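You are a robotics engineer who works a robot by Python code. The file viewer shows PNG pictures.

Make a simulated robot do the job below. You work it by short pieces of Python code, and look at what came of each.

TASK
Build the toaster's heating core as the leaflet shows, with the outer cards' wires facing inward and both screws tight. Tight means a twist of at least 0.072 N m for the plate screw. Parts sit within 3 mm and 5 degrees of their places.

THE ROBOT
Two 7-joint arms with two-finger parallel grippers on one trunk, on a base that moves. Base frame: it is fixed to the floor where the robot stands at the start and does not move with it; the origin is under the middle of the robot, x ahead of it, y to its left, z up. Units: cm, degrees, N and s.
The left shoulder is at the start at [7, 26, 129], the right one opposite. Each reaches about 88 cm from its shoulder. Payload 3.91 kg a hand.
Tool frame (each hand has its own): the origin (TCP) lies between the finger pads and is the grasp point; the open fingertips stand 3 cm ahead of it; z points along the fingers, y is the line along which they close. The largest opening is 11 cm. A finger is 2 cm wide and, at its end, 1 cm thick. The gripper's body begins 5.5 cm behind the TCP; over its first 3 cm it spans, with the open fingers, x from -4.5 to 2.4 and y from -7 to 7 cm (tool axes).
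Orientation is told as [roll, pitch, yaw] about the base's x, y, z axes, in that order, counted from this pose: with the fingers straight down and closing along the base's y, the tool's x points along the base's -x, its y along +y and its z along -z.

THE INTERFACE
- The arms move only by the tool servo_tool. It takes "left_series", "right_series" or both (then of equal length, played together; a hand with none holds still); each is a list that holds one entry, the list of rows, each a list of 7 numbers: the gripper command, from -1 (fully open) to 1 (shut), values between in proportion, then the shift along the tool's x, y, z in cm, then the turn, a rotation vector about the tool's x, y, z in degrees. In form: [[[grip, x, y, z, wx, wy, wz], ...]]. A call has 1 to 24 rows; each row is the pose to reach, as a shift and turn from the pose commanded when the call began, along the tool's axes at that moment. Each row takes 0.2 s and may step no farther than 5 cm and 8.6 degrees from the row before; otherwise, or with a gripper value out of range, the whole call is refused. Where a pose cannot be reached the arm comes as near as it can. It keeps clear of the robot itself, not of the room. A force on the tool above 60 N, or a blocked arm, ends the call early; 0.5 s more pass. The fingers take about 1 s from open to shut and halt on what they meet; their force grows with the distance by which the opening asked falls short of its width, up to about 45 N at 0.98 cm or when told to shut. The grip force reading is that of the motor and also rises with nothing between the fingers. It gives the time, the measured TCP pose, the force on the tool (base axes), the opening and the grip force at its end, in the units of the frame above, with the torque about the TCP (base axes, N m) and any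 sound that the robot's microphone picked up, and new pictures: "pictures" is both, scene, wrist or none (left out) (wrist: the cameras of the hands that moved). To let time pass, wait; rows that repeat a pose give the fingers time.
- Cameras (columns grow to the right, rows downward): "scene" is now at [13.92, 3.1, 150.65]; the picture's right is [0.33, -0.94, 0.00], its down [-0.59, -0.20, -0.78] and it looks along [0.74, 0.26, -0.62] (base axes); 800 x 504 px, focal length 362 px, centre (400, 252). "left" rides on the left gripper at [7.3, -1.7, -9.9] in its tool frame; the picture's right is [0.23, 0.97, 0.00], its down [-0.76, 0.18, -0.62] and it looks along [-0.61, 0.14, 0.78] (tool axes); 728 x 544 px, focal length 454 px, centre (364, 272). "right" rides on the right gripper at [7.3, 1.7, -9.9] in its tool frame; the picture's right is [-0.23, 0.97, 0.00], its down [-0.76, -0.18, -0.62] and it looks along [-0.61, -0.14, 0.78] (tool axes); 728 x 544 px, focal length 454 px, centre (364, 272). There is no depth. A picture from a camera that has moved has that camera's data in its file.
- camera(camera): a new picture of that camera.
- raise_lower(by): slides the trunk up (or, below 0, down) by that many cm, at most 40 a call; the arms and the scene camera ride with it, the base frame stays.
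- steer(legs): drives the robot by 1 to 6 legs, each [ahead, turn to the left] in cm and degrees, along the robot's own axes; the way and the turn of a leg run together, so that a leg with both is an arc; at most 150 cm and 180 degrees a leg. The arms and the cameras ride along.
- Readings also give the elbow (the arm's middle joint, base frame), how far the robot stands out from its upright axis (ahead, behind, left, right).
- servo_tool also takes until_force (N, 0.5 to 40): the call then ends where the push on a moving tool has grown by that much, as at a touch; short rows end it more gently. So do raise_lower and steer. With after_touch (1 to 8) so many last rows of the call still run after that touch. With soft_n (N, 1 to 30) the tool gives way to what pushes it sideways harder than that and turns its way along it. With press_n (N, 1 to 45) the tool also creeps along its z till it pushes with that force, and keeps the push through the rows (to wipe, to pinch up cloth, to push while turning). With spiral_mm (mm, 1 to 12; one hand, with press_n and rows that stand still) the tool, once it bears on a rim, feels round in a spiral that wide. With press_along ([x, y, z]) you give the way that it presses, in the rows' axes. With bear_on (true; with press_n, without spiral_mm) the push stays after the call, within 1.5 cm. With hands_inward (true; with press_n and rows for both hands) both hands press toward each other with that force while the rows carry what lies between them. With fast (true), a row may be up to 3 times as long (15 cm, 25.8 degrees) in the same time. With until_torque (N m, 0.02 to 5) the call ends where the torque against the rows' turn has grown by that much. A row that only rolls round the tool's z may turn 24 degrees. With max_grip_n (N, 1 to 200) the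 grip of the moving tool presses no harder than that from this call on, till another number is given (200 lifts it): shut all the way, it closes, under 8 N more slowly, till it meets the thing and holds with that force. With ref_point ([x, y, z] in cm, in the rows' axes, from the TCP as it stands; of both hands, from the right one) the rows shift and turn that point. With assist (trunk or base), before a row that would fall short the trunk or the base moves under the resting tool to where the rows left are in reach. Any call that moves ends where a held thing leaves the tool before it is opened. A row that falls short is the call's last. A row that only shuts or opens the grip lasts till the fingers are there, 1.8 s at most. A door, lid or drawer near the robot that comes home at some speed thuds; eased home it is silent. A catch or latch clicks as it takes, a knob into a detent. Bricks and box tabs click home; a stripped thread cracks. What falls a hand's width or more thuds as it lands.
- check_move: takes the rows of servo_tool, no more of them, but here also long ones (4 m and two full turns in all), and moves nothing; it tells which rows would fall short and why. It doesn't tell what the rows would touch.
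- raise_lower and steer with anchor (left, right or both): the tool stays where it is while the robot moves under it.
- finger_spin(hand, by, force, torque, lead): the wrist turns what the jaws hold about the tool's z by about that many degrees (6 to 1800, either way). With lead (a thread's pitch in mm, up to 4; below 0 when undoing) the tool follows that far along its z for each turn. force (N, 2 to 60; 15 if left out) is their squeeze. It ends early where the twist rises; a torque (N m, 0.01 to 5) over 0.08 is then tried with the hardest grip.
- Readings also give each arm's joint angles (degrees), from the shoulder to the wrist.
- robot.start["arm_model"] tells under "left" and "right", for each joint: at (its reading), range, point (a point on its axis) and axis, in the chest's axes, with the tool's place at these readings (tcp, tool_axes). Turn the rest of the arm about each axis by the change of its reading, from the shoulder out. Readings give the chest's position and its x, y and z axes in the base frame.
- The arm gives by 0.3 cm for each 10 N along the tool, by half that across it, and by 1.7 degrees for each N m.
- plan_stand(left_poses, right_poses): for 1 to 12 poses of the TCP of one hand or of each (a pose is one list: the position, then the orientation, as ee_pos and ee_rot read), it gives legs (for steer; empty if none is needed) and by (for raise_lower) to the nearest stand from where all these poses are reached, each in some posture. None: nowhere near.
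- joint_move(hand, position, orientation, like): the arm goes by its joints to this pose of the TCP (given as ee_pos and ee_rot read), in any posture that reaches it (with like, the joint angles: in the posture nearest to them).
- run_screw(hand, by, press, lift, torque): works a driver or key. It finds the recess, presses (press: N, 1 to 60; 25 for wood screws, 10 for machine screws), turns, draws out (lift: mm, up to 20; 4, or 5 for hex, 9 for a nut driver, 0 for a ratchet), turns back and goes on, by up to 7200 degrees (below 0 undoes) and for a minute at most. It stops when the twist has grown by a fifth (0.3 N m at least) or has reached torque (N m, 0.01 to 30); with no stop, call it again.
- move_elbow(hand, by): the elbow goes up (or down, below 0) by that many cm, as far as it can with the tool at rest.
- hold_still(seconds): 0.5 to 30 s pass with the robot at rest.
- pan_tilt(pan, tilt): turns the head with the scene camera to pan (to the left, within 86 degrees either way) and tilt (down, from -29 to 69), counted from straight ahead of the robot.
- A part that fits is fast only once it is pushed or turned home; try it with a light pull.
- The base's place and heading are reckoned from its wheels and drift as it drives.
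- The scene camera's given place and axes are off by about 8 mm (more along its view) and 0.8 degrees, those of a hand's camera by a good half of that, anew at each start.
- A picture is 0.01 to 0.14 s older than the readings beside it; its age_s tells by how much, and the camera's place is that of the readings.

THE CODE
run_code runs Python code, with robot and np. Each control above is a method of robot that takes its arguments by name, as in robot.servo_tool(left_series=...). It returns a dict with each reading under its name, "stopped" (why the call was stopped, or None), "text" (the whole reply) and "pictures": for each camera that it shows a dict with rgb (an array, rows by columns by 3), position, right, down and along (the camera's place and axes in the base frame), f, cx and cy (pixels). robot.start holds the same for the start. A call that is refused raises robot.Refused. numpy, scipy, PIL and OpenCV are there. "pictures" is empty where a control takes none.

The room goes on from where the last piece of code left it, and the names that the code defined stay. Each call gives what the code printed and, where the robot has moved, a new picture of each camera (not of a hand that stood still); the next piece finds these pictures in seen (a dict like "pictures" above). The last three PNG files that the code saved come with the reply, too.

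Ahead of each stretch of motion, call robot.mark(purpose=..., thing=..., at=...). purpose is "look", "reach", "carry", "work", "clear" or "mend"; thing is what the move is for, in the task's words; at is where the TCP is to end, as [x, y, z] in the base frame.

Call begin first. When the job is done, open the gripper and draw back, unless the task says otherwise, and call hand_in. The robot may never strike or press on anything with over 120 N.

Request:
begin()

```text
The code runs in /workdir/runs/start0.
time_s: 0.0
left_ee_pos: [34.29, 49.15, 122.33]
left_ee_rot: [0.0, 0.1, -0.1]
left_contact_force: [-0.1, 0.7, -0.1]
left_ft_torque: [0.01, 0.01, -0.03]
left_width: 10.98
left_grip_force: 0.1
left_joint angles: [-1.3, 127.8, 7.2, 123.4, -70.8, 33.6, 132.2]
left_elbow: [10.41, 55.83, 152.36]
right_ee_pos: [45.39, -35.76, 124.04]
right_ee_rot: [-0.1, 0.0, 0.0]
right_contact_force: [-0.4, 0.6, -0.7]
right_ft_torque: [-0.02, 0.0, 0.0]
right_width: 10.99
right_grip_force: 0.1
right_joint angles: [141.0, 45.4, -122.8, 112.2, -83.6, 33.5, 148.5]
right_elbow: [26.07, -50.83, 150.14]
trunk travel left (down, up): [-80.0, 14.0]
robot x, y, heading: [0.26, 0.11, 0.2]
stands out: [50.6, 28.4, 64.1, 59.1]
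chest position: [0.06, -0.11, 129.06]
chest axes: [[1.0, 0.0, -0.0001], [0.0, 1.0, -0.0001], [0.0001, 0.0001, 1.0]]
head pan, tilt: [19.2, 38.4]
at 0 s; pictures: scene, right, left
```

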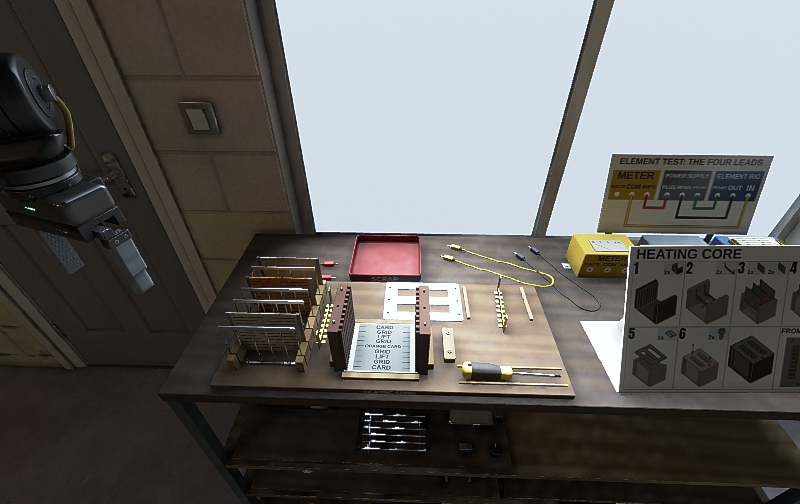

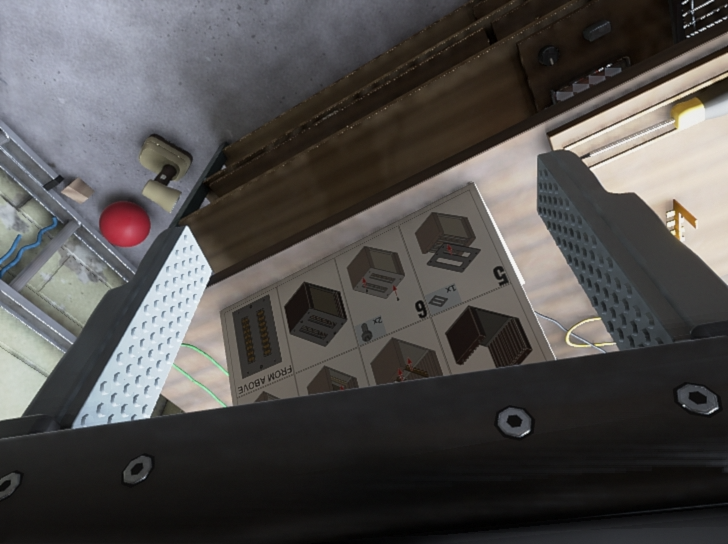

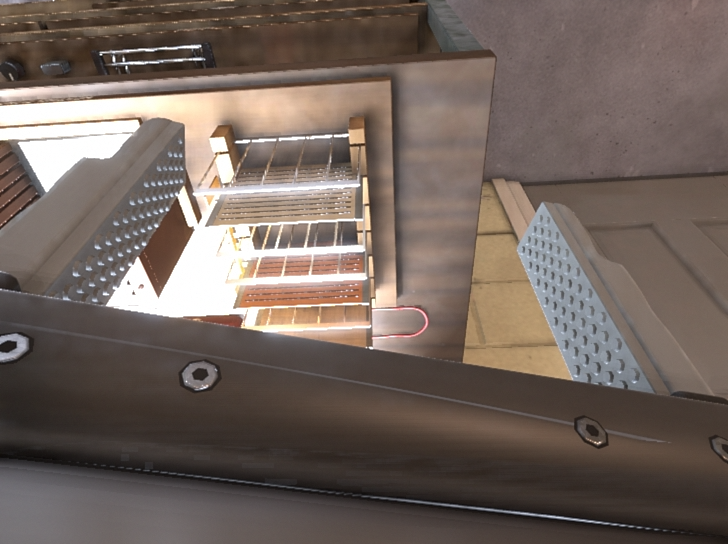

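```python
from PIL import Image
import cv2, json
print(robot.start.keys())
print(robot.start['arm_model'])
P=robot.start['pictures']
for k,v in P.items():
    print(k,{a:(b if a!='rgb' else b.shape) for a,b in v.items()})
def crop(pic,box,s,name):
    im=Image.fromarray(pic['rgb'] if isinstance(pic,dict) else pic).crop(box)
    im=im.resize((int(im.width*s),int(im.height*s)),Image.BICUBIC); im.save(name)
crop(P['scene'],(200,230,590,410),4,'a.png')
crop(P['scene'],(600,230,800,410),6,'b.png')
im=Image.fromarray(P['right']['rgb']).crop((200,170,570,420)).rotate(180).resize((1480,1000),Image.BICUBIC); im.save('c.png')
```

```text
dict_keys(['stopped', 'text', 'time_s', 'left_ee_pos', 'left_ee_rot', 'left_contact_force', 'left_ft_torque', 'left_width', 'left_grip_force', 'left_joint angles', 'left_elbow', 'right_ee_pos', 'right_ee_rot', 'right_contact_force', 'right_ft_torque', 'right_width', 'right_grip_force', 'right_joint angles', 'right_elbow', 'trunk travel left (down, up)', 'robot x, y, heading', 'stands out', 'chest position', 'chest axes', 'head pan, tilt', 'pictures', 'arm_model'])
{'left': {'at': [-1.26, 127.78, 7.17, 123.44, -70.83, 33.61, 132.16], 'range': [[-66.0, 170.0], [-23.0, 147.0], [-147.0, 147.0], [2.0, 144.0], [-84.0, 84.0], [-115.0, 115.0], [-172.0, 172.0]], 'point': [[6.98, 18.77, 0.01], [6.98, 26.01, 0.01], [7.14, 34.98, 6.96], [10.57, 55.68, 23.43], [31.39, 46.0, 18.8], [34.27, 49.18, 12.34], [34.27, 49.18, 6.84]], 'axis': [[0.0, -1.0, -0.0001], [0.9998, 0.0, -0.0219], [-0.0134, -0.7903, -0.6126], [0.1077, 0.6079, -0.7867], [-0.5589, -0.6174, -0.5536], [-0.7412, 0.6712, -0.0002], [-0.0002, 0.0, 1.0]], 'slides': [False, False, False, False, False, False, False], 'tcp': [34.27, 49.18, -6.66], 'tool_axes': [[-1.0, 0.0001, -0.0002], [0.0001, 1.0, 0.0],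 [0.0002, 0.0, -1.0]]}, 'right': {'at': [140.96, 45.4, -122.85, 112.21, -83.65, 33.46, 148.46], 'range': [[-66.0, 170.0], [-23.0, 147.0], [-147.0, 147.0], [2.0, 144.0], [-84.0, 84.0], [-115.0, 115.0], [-172.0, 172.0]], 'point': [[6.98, -18.79, 0.01], [6.98, -26.02, 0.01], [12.0, -34.11, 6.2], [26.19, -51.14, 21.02], [41.66, -33.57, 20.6], [45.31, -35.81, 14.13], [45.31, -35.81, 8.63]], 'axis': [[0.0, -1.0, -0.0001], [0.7768, 0.0, -0.6298], [0.4422, -0.7121, 0.5453], [-0.4094, 0.3808, 0.8291], [0.711, -0.4364, 0.5514], [0.523, 0.8524, 0.0002], [0.0002, 0.0001, -1.0]], 'slides': [False, False, False, False, False, False, False], 'tcp': [45.31, -35.8, -4.87], 'tool_axes': [[-1.0, -0.0001, -0.0002], [-0.0001, 1.0, 0.0001], [0.0002, 0.0001, -1.0]]}}
scene {'position': array([ 13.92,   3.1 , 150.65]), 'right': array([ 0.3281, -0.9446,  0.    ]), 'down': array([-0.5873, -0.204 , -0.7832]), 'along': array([ 0.7399,  0.257 , -0.6217]), 'f': 361.5, 'cx': 400.0, 'cy': 252.0, 'age_s': 0.1, 'rgb': (504, 800, 3)}
right {'position': array([ 38.08, -34.02, 134.01]), 'right': array([2.273e-01, 9.738e-01, 7.000e-04]), 'down': array([ 0.7611, -0.1782,  0.6237]), 'along': array([ 0.6074, -0.1412, -0.7817]), 'f': 453.8, 'cx': 364.0, 'cy': 272.0, 'age_s': 0.114, 'rgb': (544, 728, 3)}
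left {'position': array([ 26.91,  47.51, 132.1 ]), 'right': array([-2.269e-01,  9.739e-01, -5.000e-04]), 'down': array([0.7606, 0.1776, 0.6243]), 'along': array([ 0.6082,  0.1413, -0.7811]), 'f': 453.8, 'cx': 364.0, 'cy': 272.0, 'age_s': 0.098, 'rgb': (544, 728, 3)}
at 0 s; pictures: a.png, b.png, c.png
```

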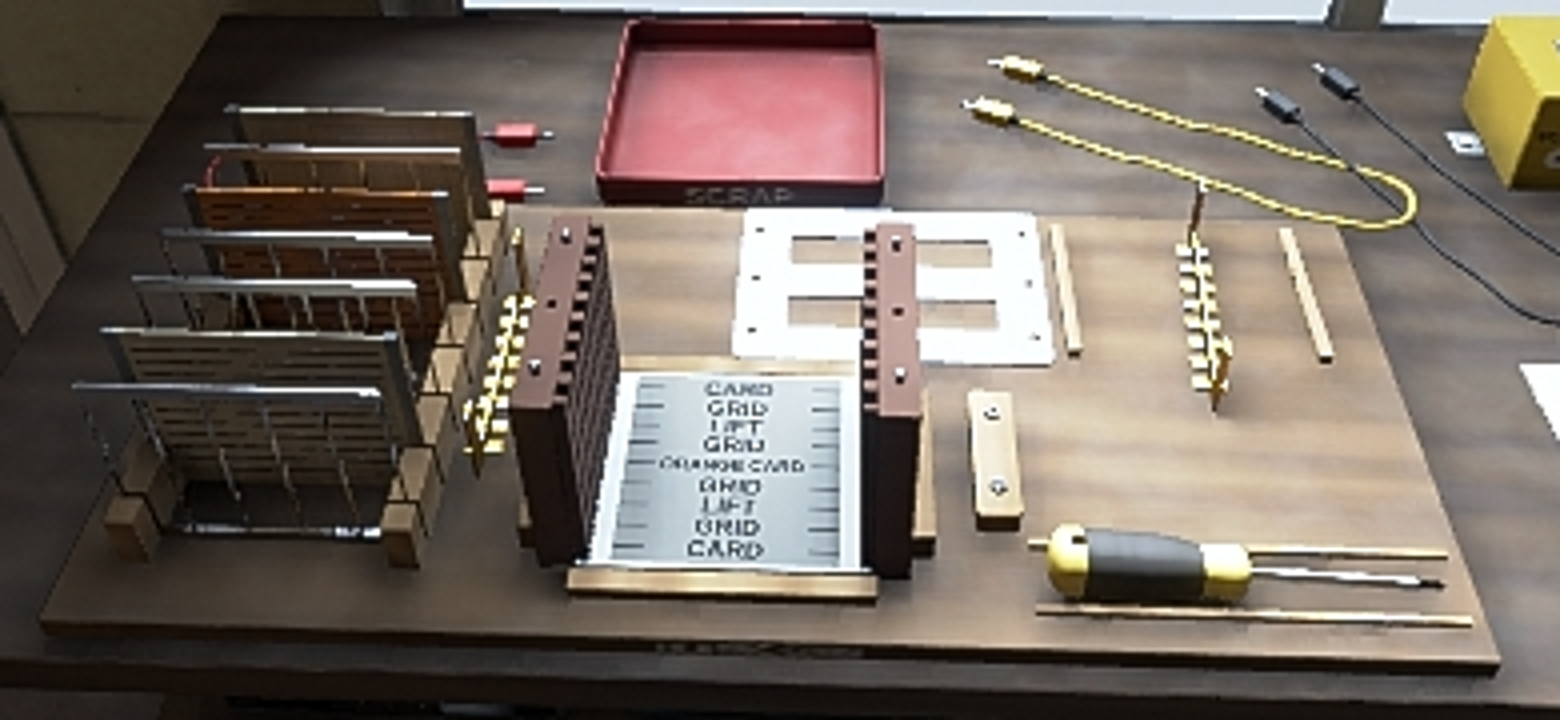

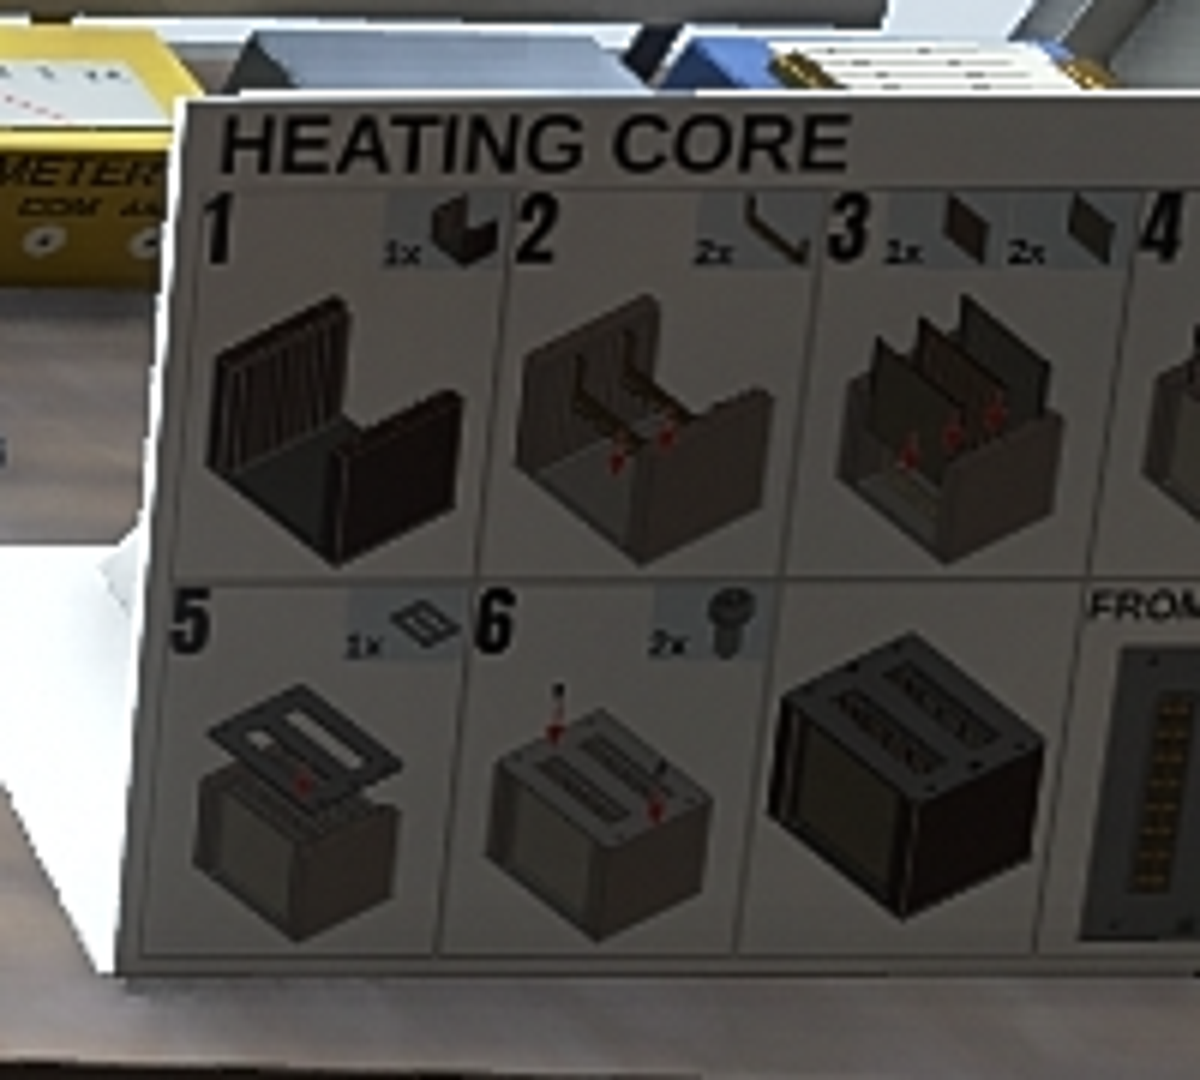

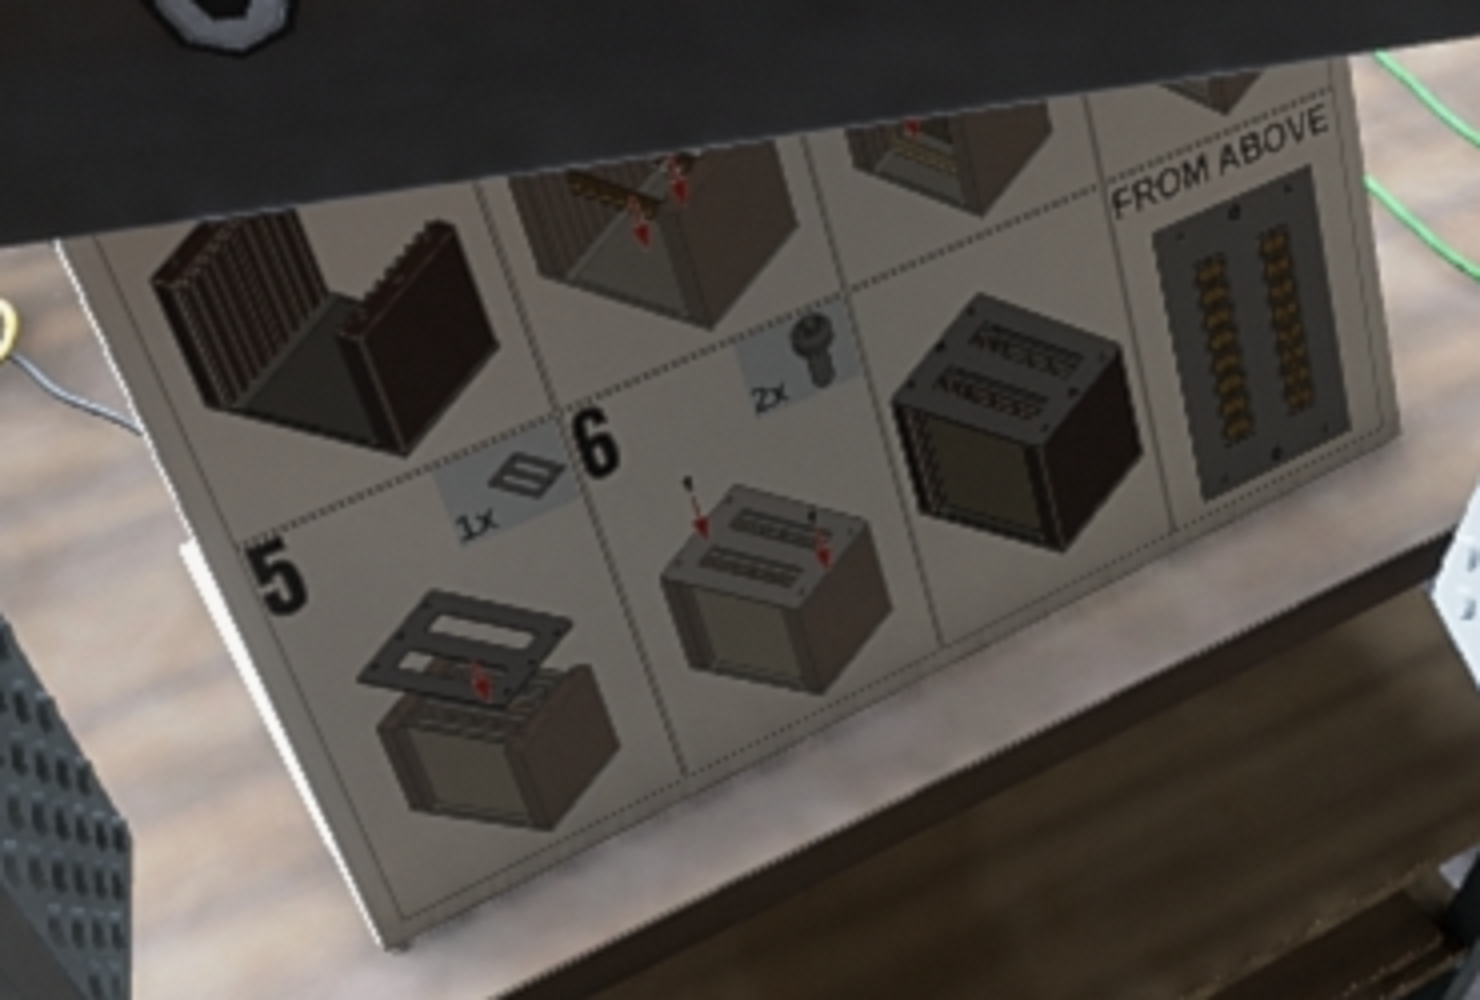

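```python
S0=P['scene']
robot.mark(purpose="look",thing="leaflet",at=[45.39,-35.76,124.04])
r=robot.pan_tilt(pan=-14,tilt=42)
S1=r['pictures']['scene']
print(r['text'])
def stack(cam,n=8):
    ps=[robot.camera(camera=cam)['pictures'][cam] for i in range(n)]
    p=dict(ps[-1]); p['rgb']=np.clip(np.mean([q['rgb'].astype(float) for q in ps],0)+.5,0,255).astype(np.uint8); return p
S1=stack('scene',4)
Image.fromarray(S1['rgb']).save('a.png')
```

```text
time_s: 1.4
left_ee_pos: [34.3, 49.15, 122.33]
left_ee_rot: [0.0, 0.1, -0.1]
left_contact_force: [-0.4, -0.6, -0.1]
left_ft_torque: [-0.02, -0.03, 0.0]
left_width: 10.98
left_grip_force: 0.1
left_joint angles: [-1.3, 127.8, 7.2, 123.4, -70.8, 33.6, 132.2]
left_elbow: [10.41, 55.83, 152.36]
right_ee_pos: [45.4, -35.76, 124.04]
right_ee_rot: [-0.1, 0.0, 0.0]
right_contact_force: [-0.2, -1.2, 0.0]
right_ft_torque: [0.04, -0.01, -0.02]
right_width: 10.99
right_grip_force: 0.2
right_joint angles: [141.0, 45.4, -122.8, 112.2, -83.6, 33.5, 148.5]
right_elbow: [26.07, -50.83, 150.14]
trunk travel left (down, up): [-80.0, 14.0]
robot x, y, heading: [0.26, 0.11, 0.2]
stands out: [50.6, 28.4, 64.1, 59.1]
chest position: [0.06, -0.11, 129.06]
chest axes: [[1.0, 0.0, -0.0001], [0.0, 1.0, -0.0001], [0.0001, 0.0001, 1.0]]
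head pan, tilt: [-14.0, 42.0]
at 1 s; pictures: scene, a.png
```

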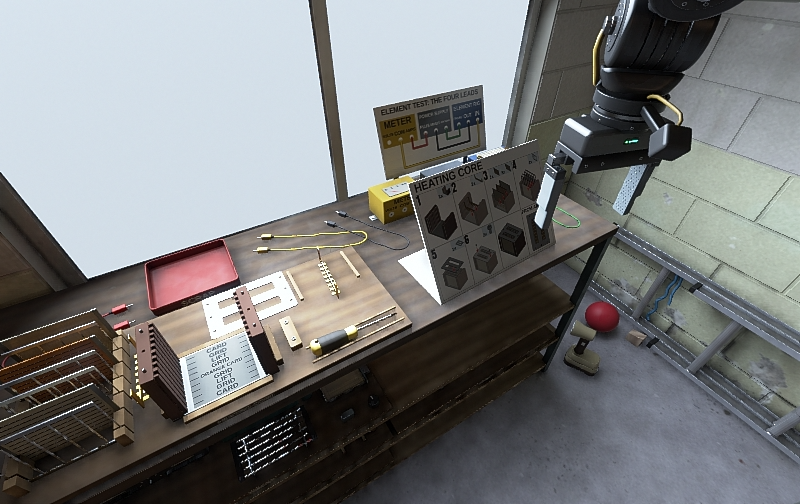

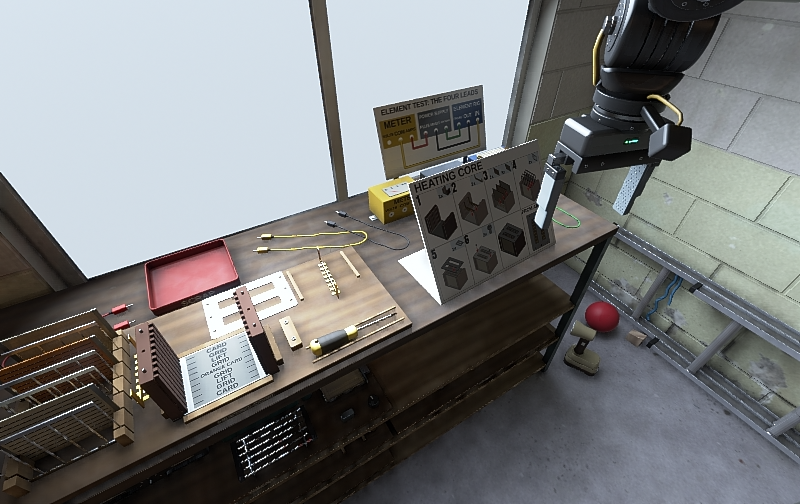

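```python
crop(S1,(400,130,570,310),7,'a.png')
crop(S1,(0,240,420,504),3.7,'b.png')
crop(P['left'],(130,90,450,360),4.5,'c.png')
print({a:b for a,b in S1.items() if a!='rgb'})
```

```text
{'position': array([ 13.88,  -2.21, 150.08]), 'right': array([-2.426e-01, -9.701e-01,  1.000e-04]), 'down': array([-0.649 ,  0.1623, -0.7433]), 'along': array([ 0.721 , -0.1804, -0.669 ]), 'f': 361.5, 'cx': 400.0, 'cy': 252.0, 'age_s': 0.094}
at 1 s; pictures: a.png, b.png, c.png
```

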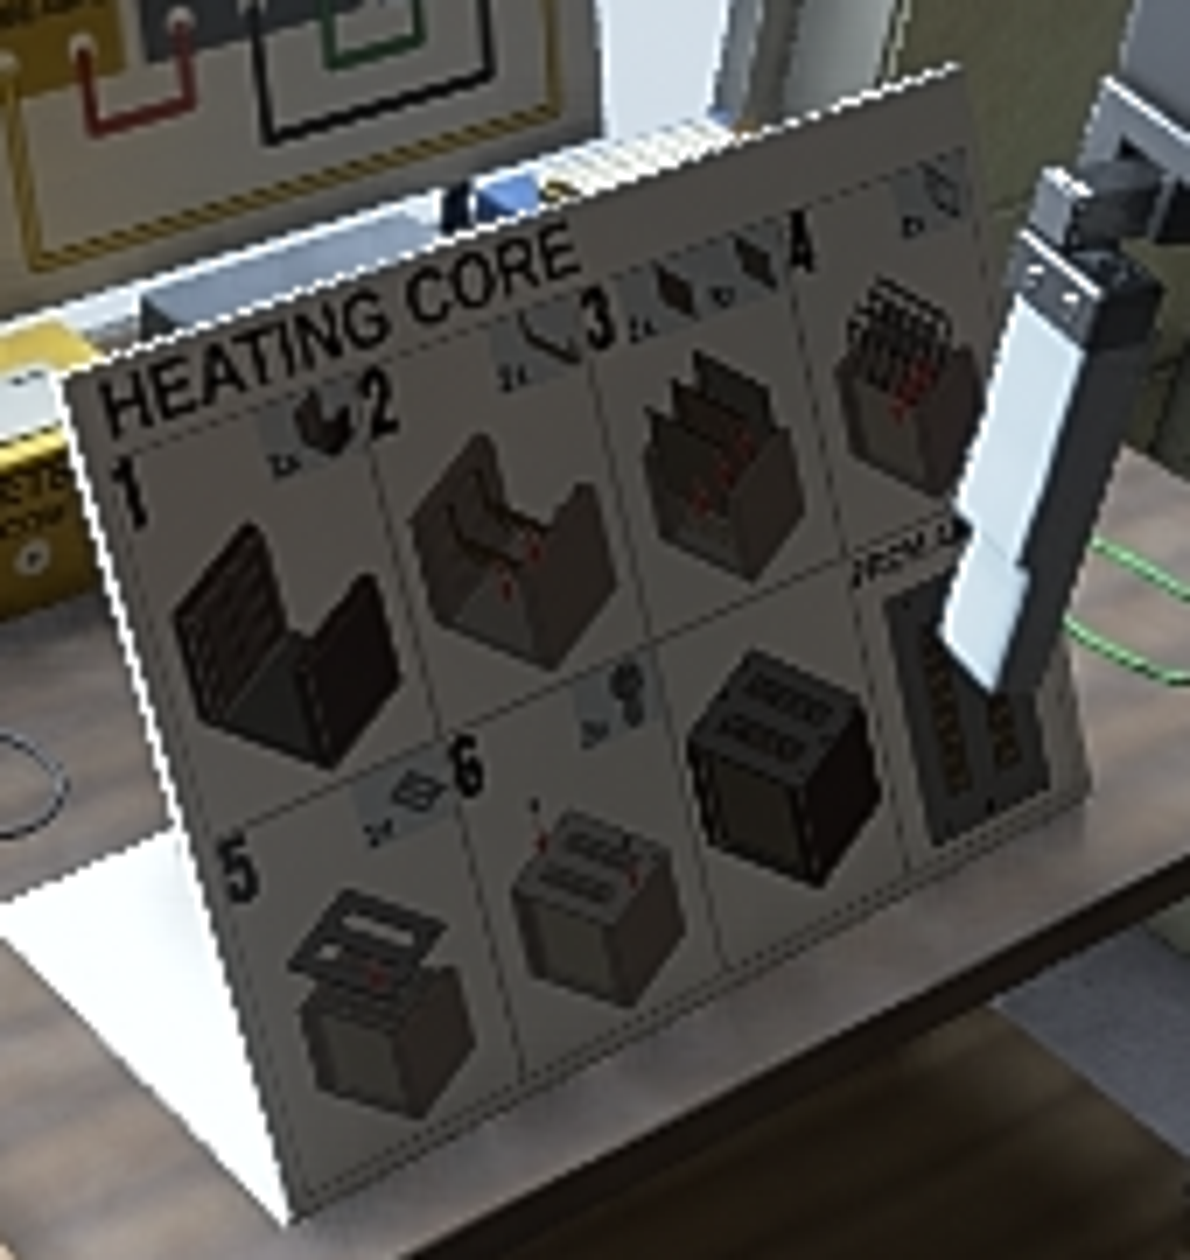

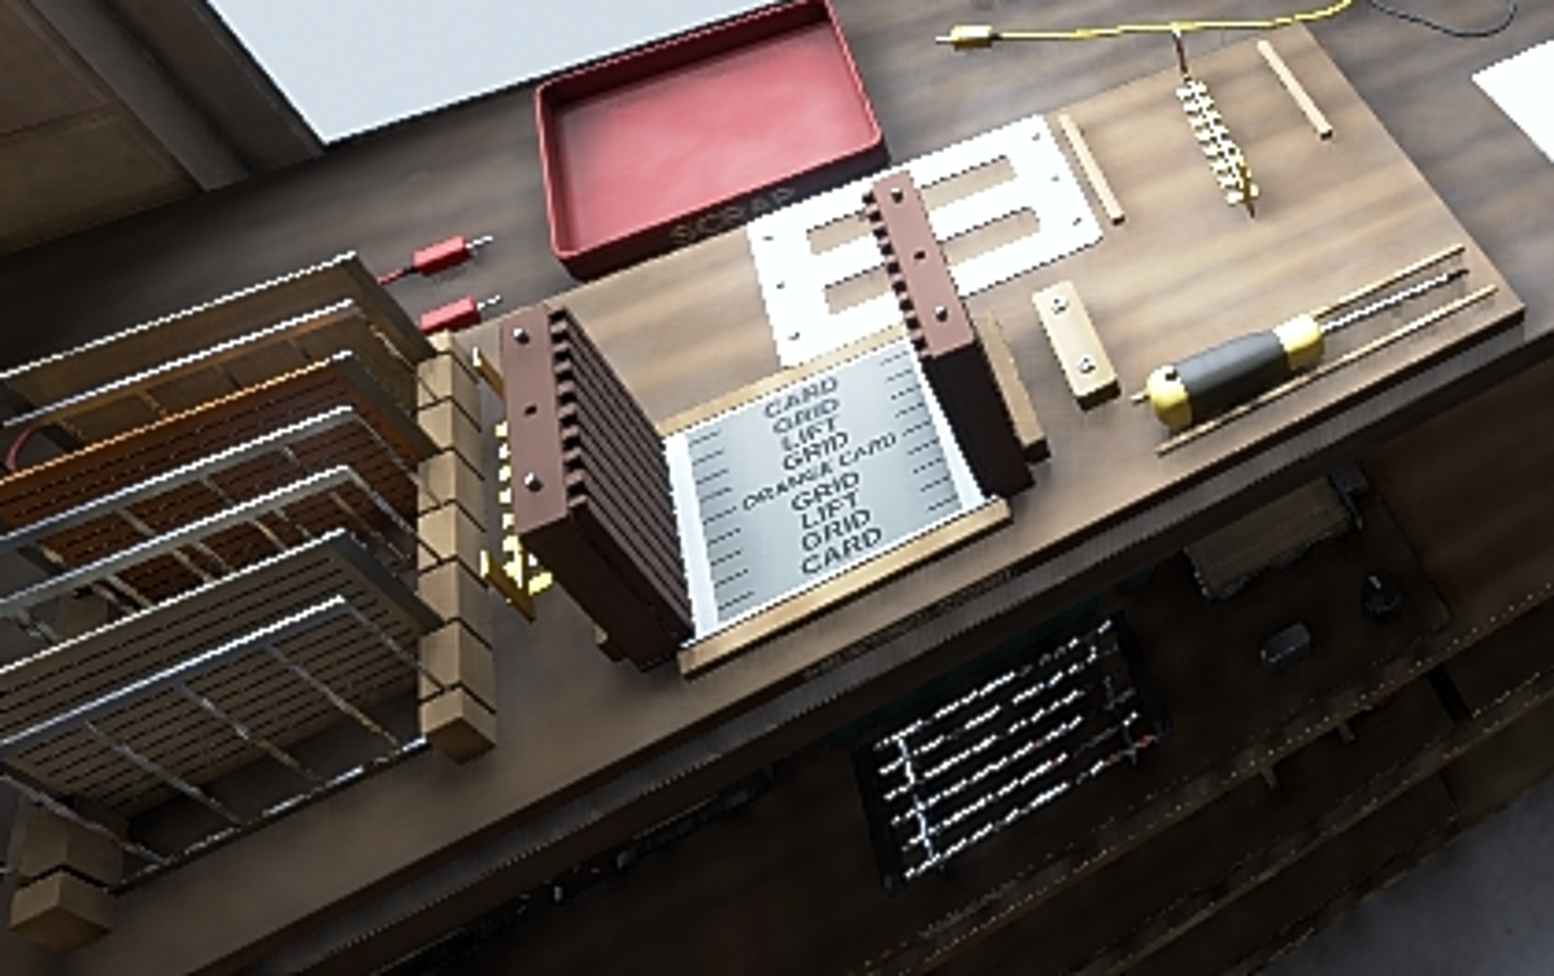

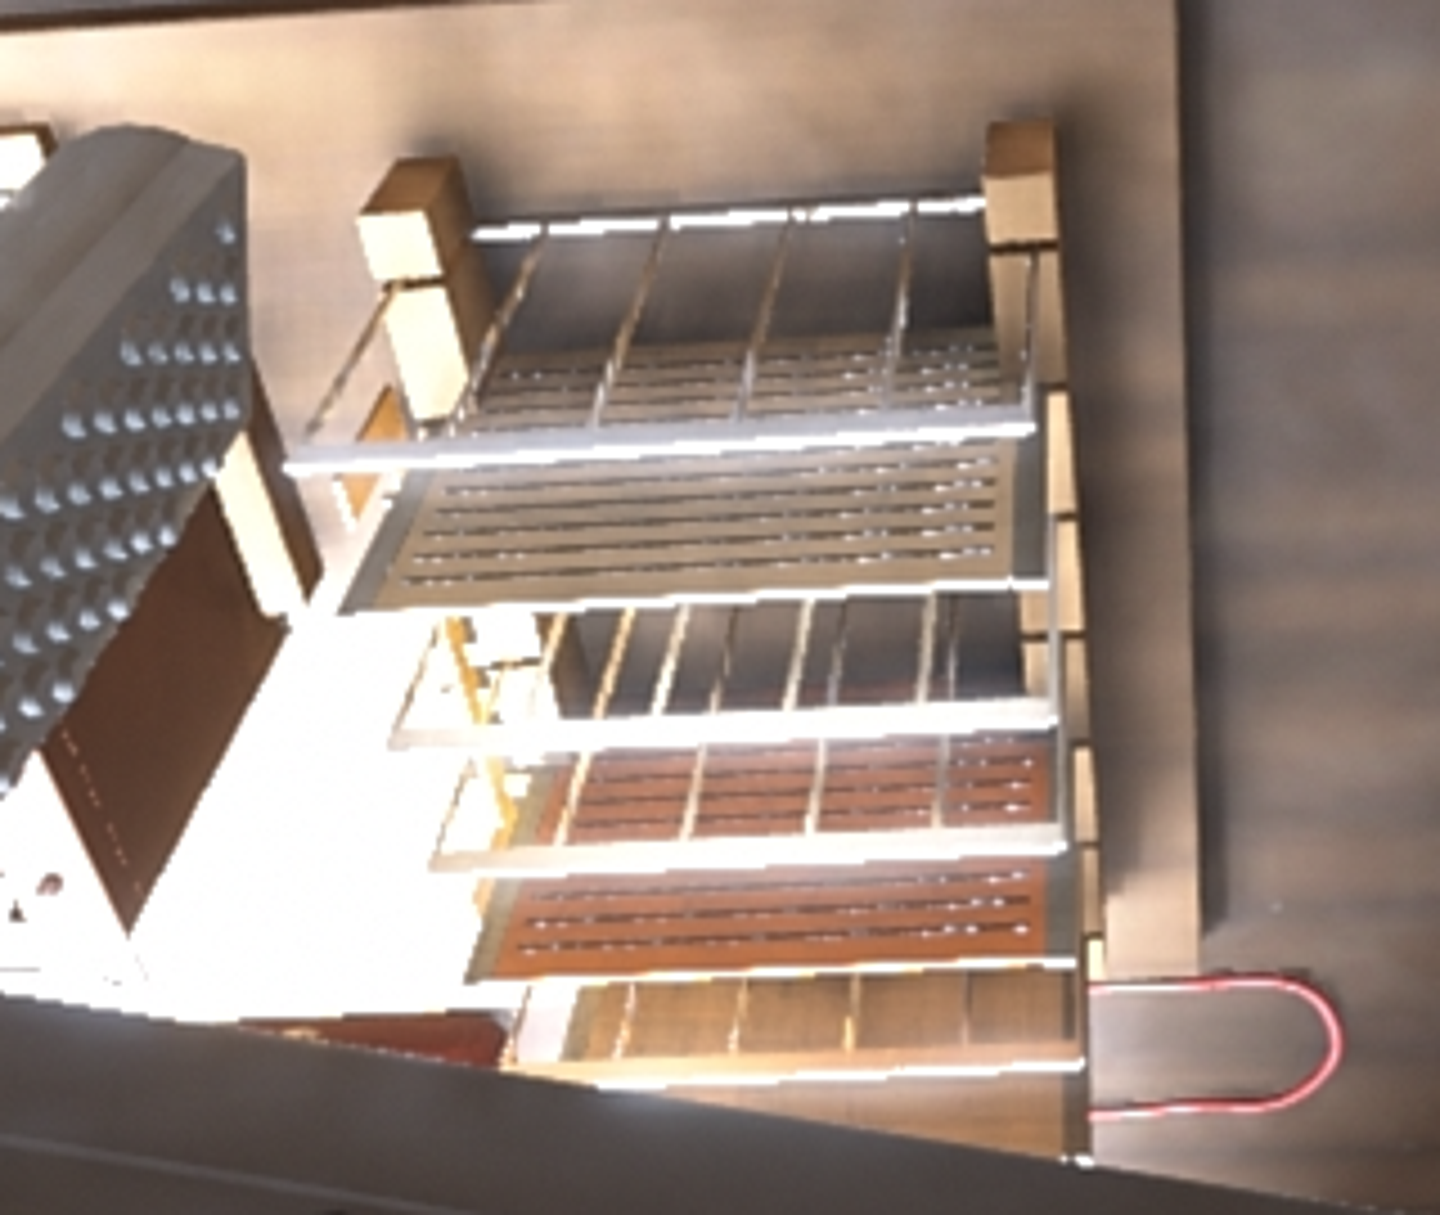

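```python
from scipy.spatial.transform import Rotation as Rot
from scipy.optimize import least_squares
np.set_printoptions(precision=3,suppress=True,linewidth=160)
L0=P['left'];R0=P['right']
def ray(p,u,v):
    d=p['along']+(u-p['cx'])/p['f']*p['right']+(v-p['cy'])/p['f']*p['down']; return np.array(p['position'],float),d/np.linalg.norm(d)
def onz(p,u,v,z):
    o,d=ray(p,u,v); return o+d*(z-o[2])/d[2]
def proj(p,X):
    d=np.array(X,float)-p['position']; w=d@p['along']; return np.stack([p['cx']+p['f']*(d@p['right'])/w,p['cy']+p['f']*(d@p['down'])/w],-1)
def tri(*obs):
    A=np.zeros((3,3));b=np.zeros(3)
    for p,u,v in obs:
        o,d=ray(p,u,v);M=np.eye(3)-np.outer(d,d);A+=M;b+=M@o
    X=np.linalg.solve(A,b); return X,[ (proj(p,X)-[u,v]).round(1).tolist() for p,u,v in obs]
s0=lambda u,v:(S0,200+u/4,230+v/4)
s1=lambda u,v:(S1,u/3.7,240+v/3.7)
l0=lambda u,v:(L0,130+u/4.5,90+v/4.5)
print('board FL',tri(s0(42,621),(L0,391,78)))
print('table FL',tri((S0,159,393),(L0,495,56)))
print('board FR',tri(s0(1499,661),s1(1524,307),(R0,548,132)))
print('grid1 top R',tri(s0(383,391),s1(343,597),l0(286,467)))
print('grid1 top L',tri(s0(75,384),l0(1033,428)))
print('card1 top R',tri(s0(398,333),s1(340,533),l0(338,613)))
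print('card1 top L',tri(s0(101,329),l0(1047,584)))
print('orange top R',tri(s0(448,192),s1(351,353),l0(466,985)))
print('orange top L',tri(s0(184,186),l0(1076,962)))
print('leaflet BL',tri((S0,619,392),(S1,441,305),(R0,570-385/4,420-950/4)))
```

```text
board FL (array([39.699, 53.219, 83.26 ]), [[-0.8, 0.9], [-1.0, 2.2]])
table FL (array([35.545, 63.327, 81.502]), [[-0.7, 0.6], [-1.0, 1.6]])
board FR (array([ 62.984, -17.467,  81.847]), [[-0.7, 0.1], [0.5, -0.3], [0.2, -0.0]])
grid1 top R (array([50.167, 37.059, 95.939]), [[-0.7, 0.3], [0.7, 1.4], [-0.8, 3.4]])
grid1 top L (array([45.787, 51.456, 95.72 ]), [[-0.2, 0.4], [-0.3, 1.0]])
card1 top R (array([53.374, 38.169, 96.098]), [[-0.7, 0.9], [0.5, 0.7], [-0.7, 3.4]])
card1 top L (array([49.042, 52.513, 95.944]), [[-0.0, 0.1], [-0.1, 0.3]])
orange top R (array([63.807, 41.316, 95.78 ]), [[-0.2, 0.3], [0.4, 0.8], [-0.3, 2.1]])
orange top L (array([59.503, 55.652, 95.689]), [[-0.0, 0.2], [-0.0, 0.4]])
leaflet BL (array([ 67.976, -26.463,  80.382]), [[-2.1, -0.7], [0.8, -1.7], [-1.2, -3.1]])
at 1 s; pictures: none, as the robot has not moved
```

```python
th=np.radians(17.0)
E1=np.array([np.cos(th),np.sin(th),0]);E2=np.array([-np.sin(th),np.cos(th),0]);E3=np.array([0,0,1.])
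B=np.stack([E1,E2,E3]) # board coords = B@X
def show(n,*o):
    X,e=tri(*o); print(n,X,B@X,e)
show('pin LF',s0(534,367),s1(532,483))
show('pin LB',s0(566,235),s1(519,334))
show('hole L',s0(551,303),s1(531,410))
show('pin RF',s0(900,375),s1(941,313))
show('pin RB',s0(896,244),s1(896,193))
show('hole R',s0(898,311),s1(919,255))
zb=82.5
for n,a in dict(plateBL=s0(745,208),plateBR=s0(1040,213),plateFL=s0(733,357),plateFR=s0(1055,363),liftR_f=s0(1216,410),liftR_b=s0(1192,245),liftL_f=s0(476,470),floorFL=s0(590,567),floorFR=s0(862,570),floorBL=s0(622,375),floorBR=s0(862,377),wallRFbot=s0(910,577),wallLFbot=s0(540,565),blockFL=s0(977,529),tip=s0(1443,583),boardFL=s0(42,621),boardFR=s0(1499,661),boardBR=s0(1332,224)).items():
    X=onz(*a,zb);print(n,X,B@X)
for n,a in dict(pinLF=s0(534,367),pinLB=s0(566,235),holeL=s0(551,303),pinRF=s0(900,375),pinRB=s0(896,244),holeR=s0(898,311),wLo=s0(511,406),wLi=s0(552,407),wRi=s0(878,415),wRo=s0(920,417),wRob=s0(913,224)).items():
    X=onz(*a,95.5);print(n,X,B@X)
S1b=stack('scene',8)
crop(S1b,(190,250,370,370),8,'a.png')
crop(S0,(420,270,580,395),9,'b.png')
crop(S0,(290,270,390,385),11,'c.png')
```

```text
pin LF [52.841 29.952 97.661] [59.289 13.194 97.661] [[0.2, -0.4], [-0.0, 0.6]]
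pin LB [60.723 32.09  98.439] [67.452 12.934 98.439] [[0.2, -0.4], [-0.0, 0.6]]
hole L [57.627 31.599 96.647] [64.347 13.37  96.647] [[0.2, -0.4], [-0.0, 0.5]]
pin RF [58.346 13.495 97.216] [59.742 -4.153 97.216] [[0.0, -0.1], [0.0, 0.1]]
pin RB [66.758 16.114 97.322] [68.552 -4.108 97.322] [[0.1, -0.4], [0.0, 0.4]]
hole R [62.208 14.705 97.311] [63.789 -4.125 97.311] [[0.1, -0.2], [0.0, 0.2]]
plateBL [81.275 30.491 82.5  ] [86.638  5.396 82.5  ]
plateBR [87.426 11.264 82.5  ] [ 86.899 -14.789  82.5  ]
plateFL [68.575 26.44  82.5  ] [73.309  5.235 82.5  ]
plateFR [74.59   7.665 82.5  ] [ 73.572 -14.478  82.5  ]
liftR_f [74.143 -2.052 82.5  ] [ 70.304 -23.639  82.5  ]
liftR_b [87.696  1.053 82.5  ] [ 84.172 -24.632  82.5  ]
liftL_f [55.967 37.213 82.5  ] [64.402 19.224 82.5  ]
floorFL [52.414 28.361 82.5  ] [58.415 11.797 82.5  ]
floorFR [57.013 14.564 82.5  ] [58.78  -2.741 82.5  ]
floorBL [65.04  32.283 82.5  ] [71.637 11.857 82.5  ]
floorBR [69.666 18.488 82.5  ] [72.028 -2.688 82.5  ]
wallRFbot [57.448 12.029 82.5  ] [58.454 -5.293 82.5  ]
wallLFbot [51.645 30.943 82.5  ] [58.436 14.491 82.5  ]
blockFL [61.511  9.369 82.5  ] [61.562 -9.025 82.5  ]
tip [ 66.365 -14.736  82.5  ] [ 59.157 -33.495  82.5  ]
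boardFL [40.227 53.777 82.5  ] [54.192 39.665 82.5  ]
boardFR [ 62.6   -17.407  82.5  ] [ 54.776 -34.949  82.5  ]
boardBR [92.852 -7.653 82.5  ] [ 86.557 -34.466  82.5  ]
pinLF [54.327 31.032 95.5  ] [61.026 13.792 95.5  ]
pinLB [63.234 33.7   95.5  ] [70.323 13.739 95.5  ]
holeL [58.455 32.188 95.5  ] [65.312 13.691 95.5  ]
pinRF [59.765 13.829 95.5  ] [61.197 -4.249 95.5  ]
pinRB [68.455 16.554 95.5  ] [70.304 -4.184 95.5  ]
holeR [63.802 15.097 95.5  ] [65.428 -4.216 95.5  ]
wLo [51.789 30.95  95.5  ] [58.575 14.456 95.5  ]
wLi [52.381 29.062 95.5  ] [58.589 12.477 95.5  ]
wRi [57.055 14.14  95.5  ] [58.696 -3.159 95.5  ]
wRo [57.598 12.214 95.5  ] [58.652 -5.159 95.5  ]
wRob [70.255 16.107 95.5  ] [71.894 -5.138 95.5  ]
at 1 s; pictures: a.png, b.png, c.png
```

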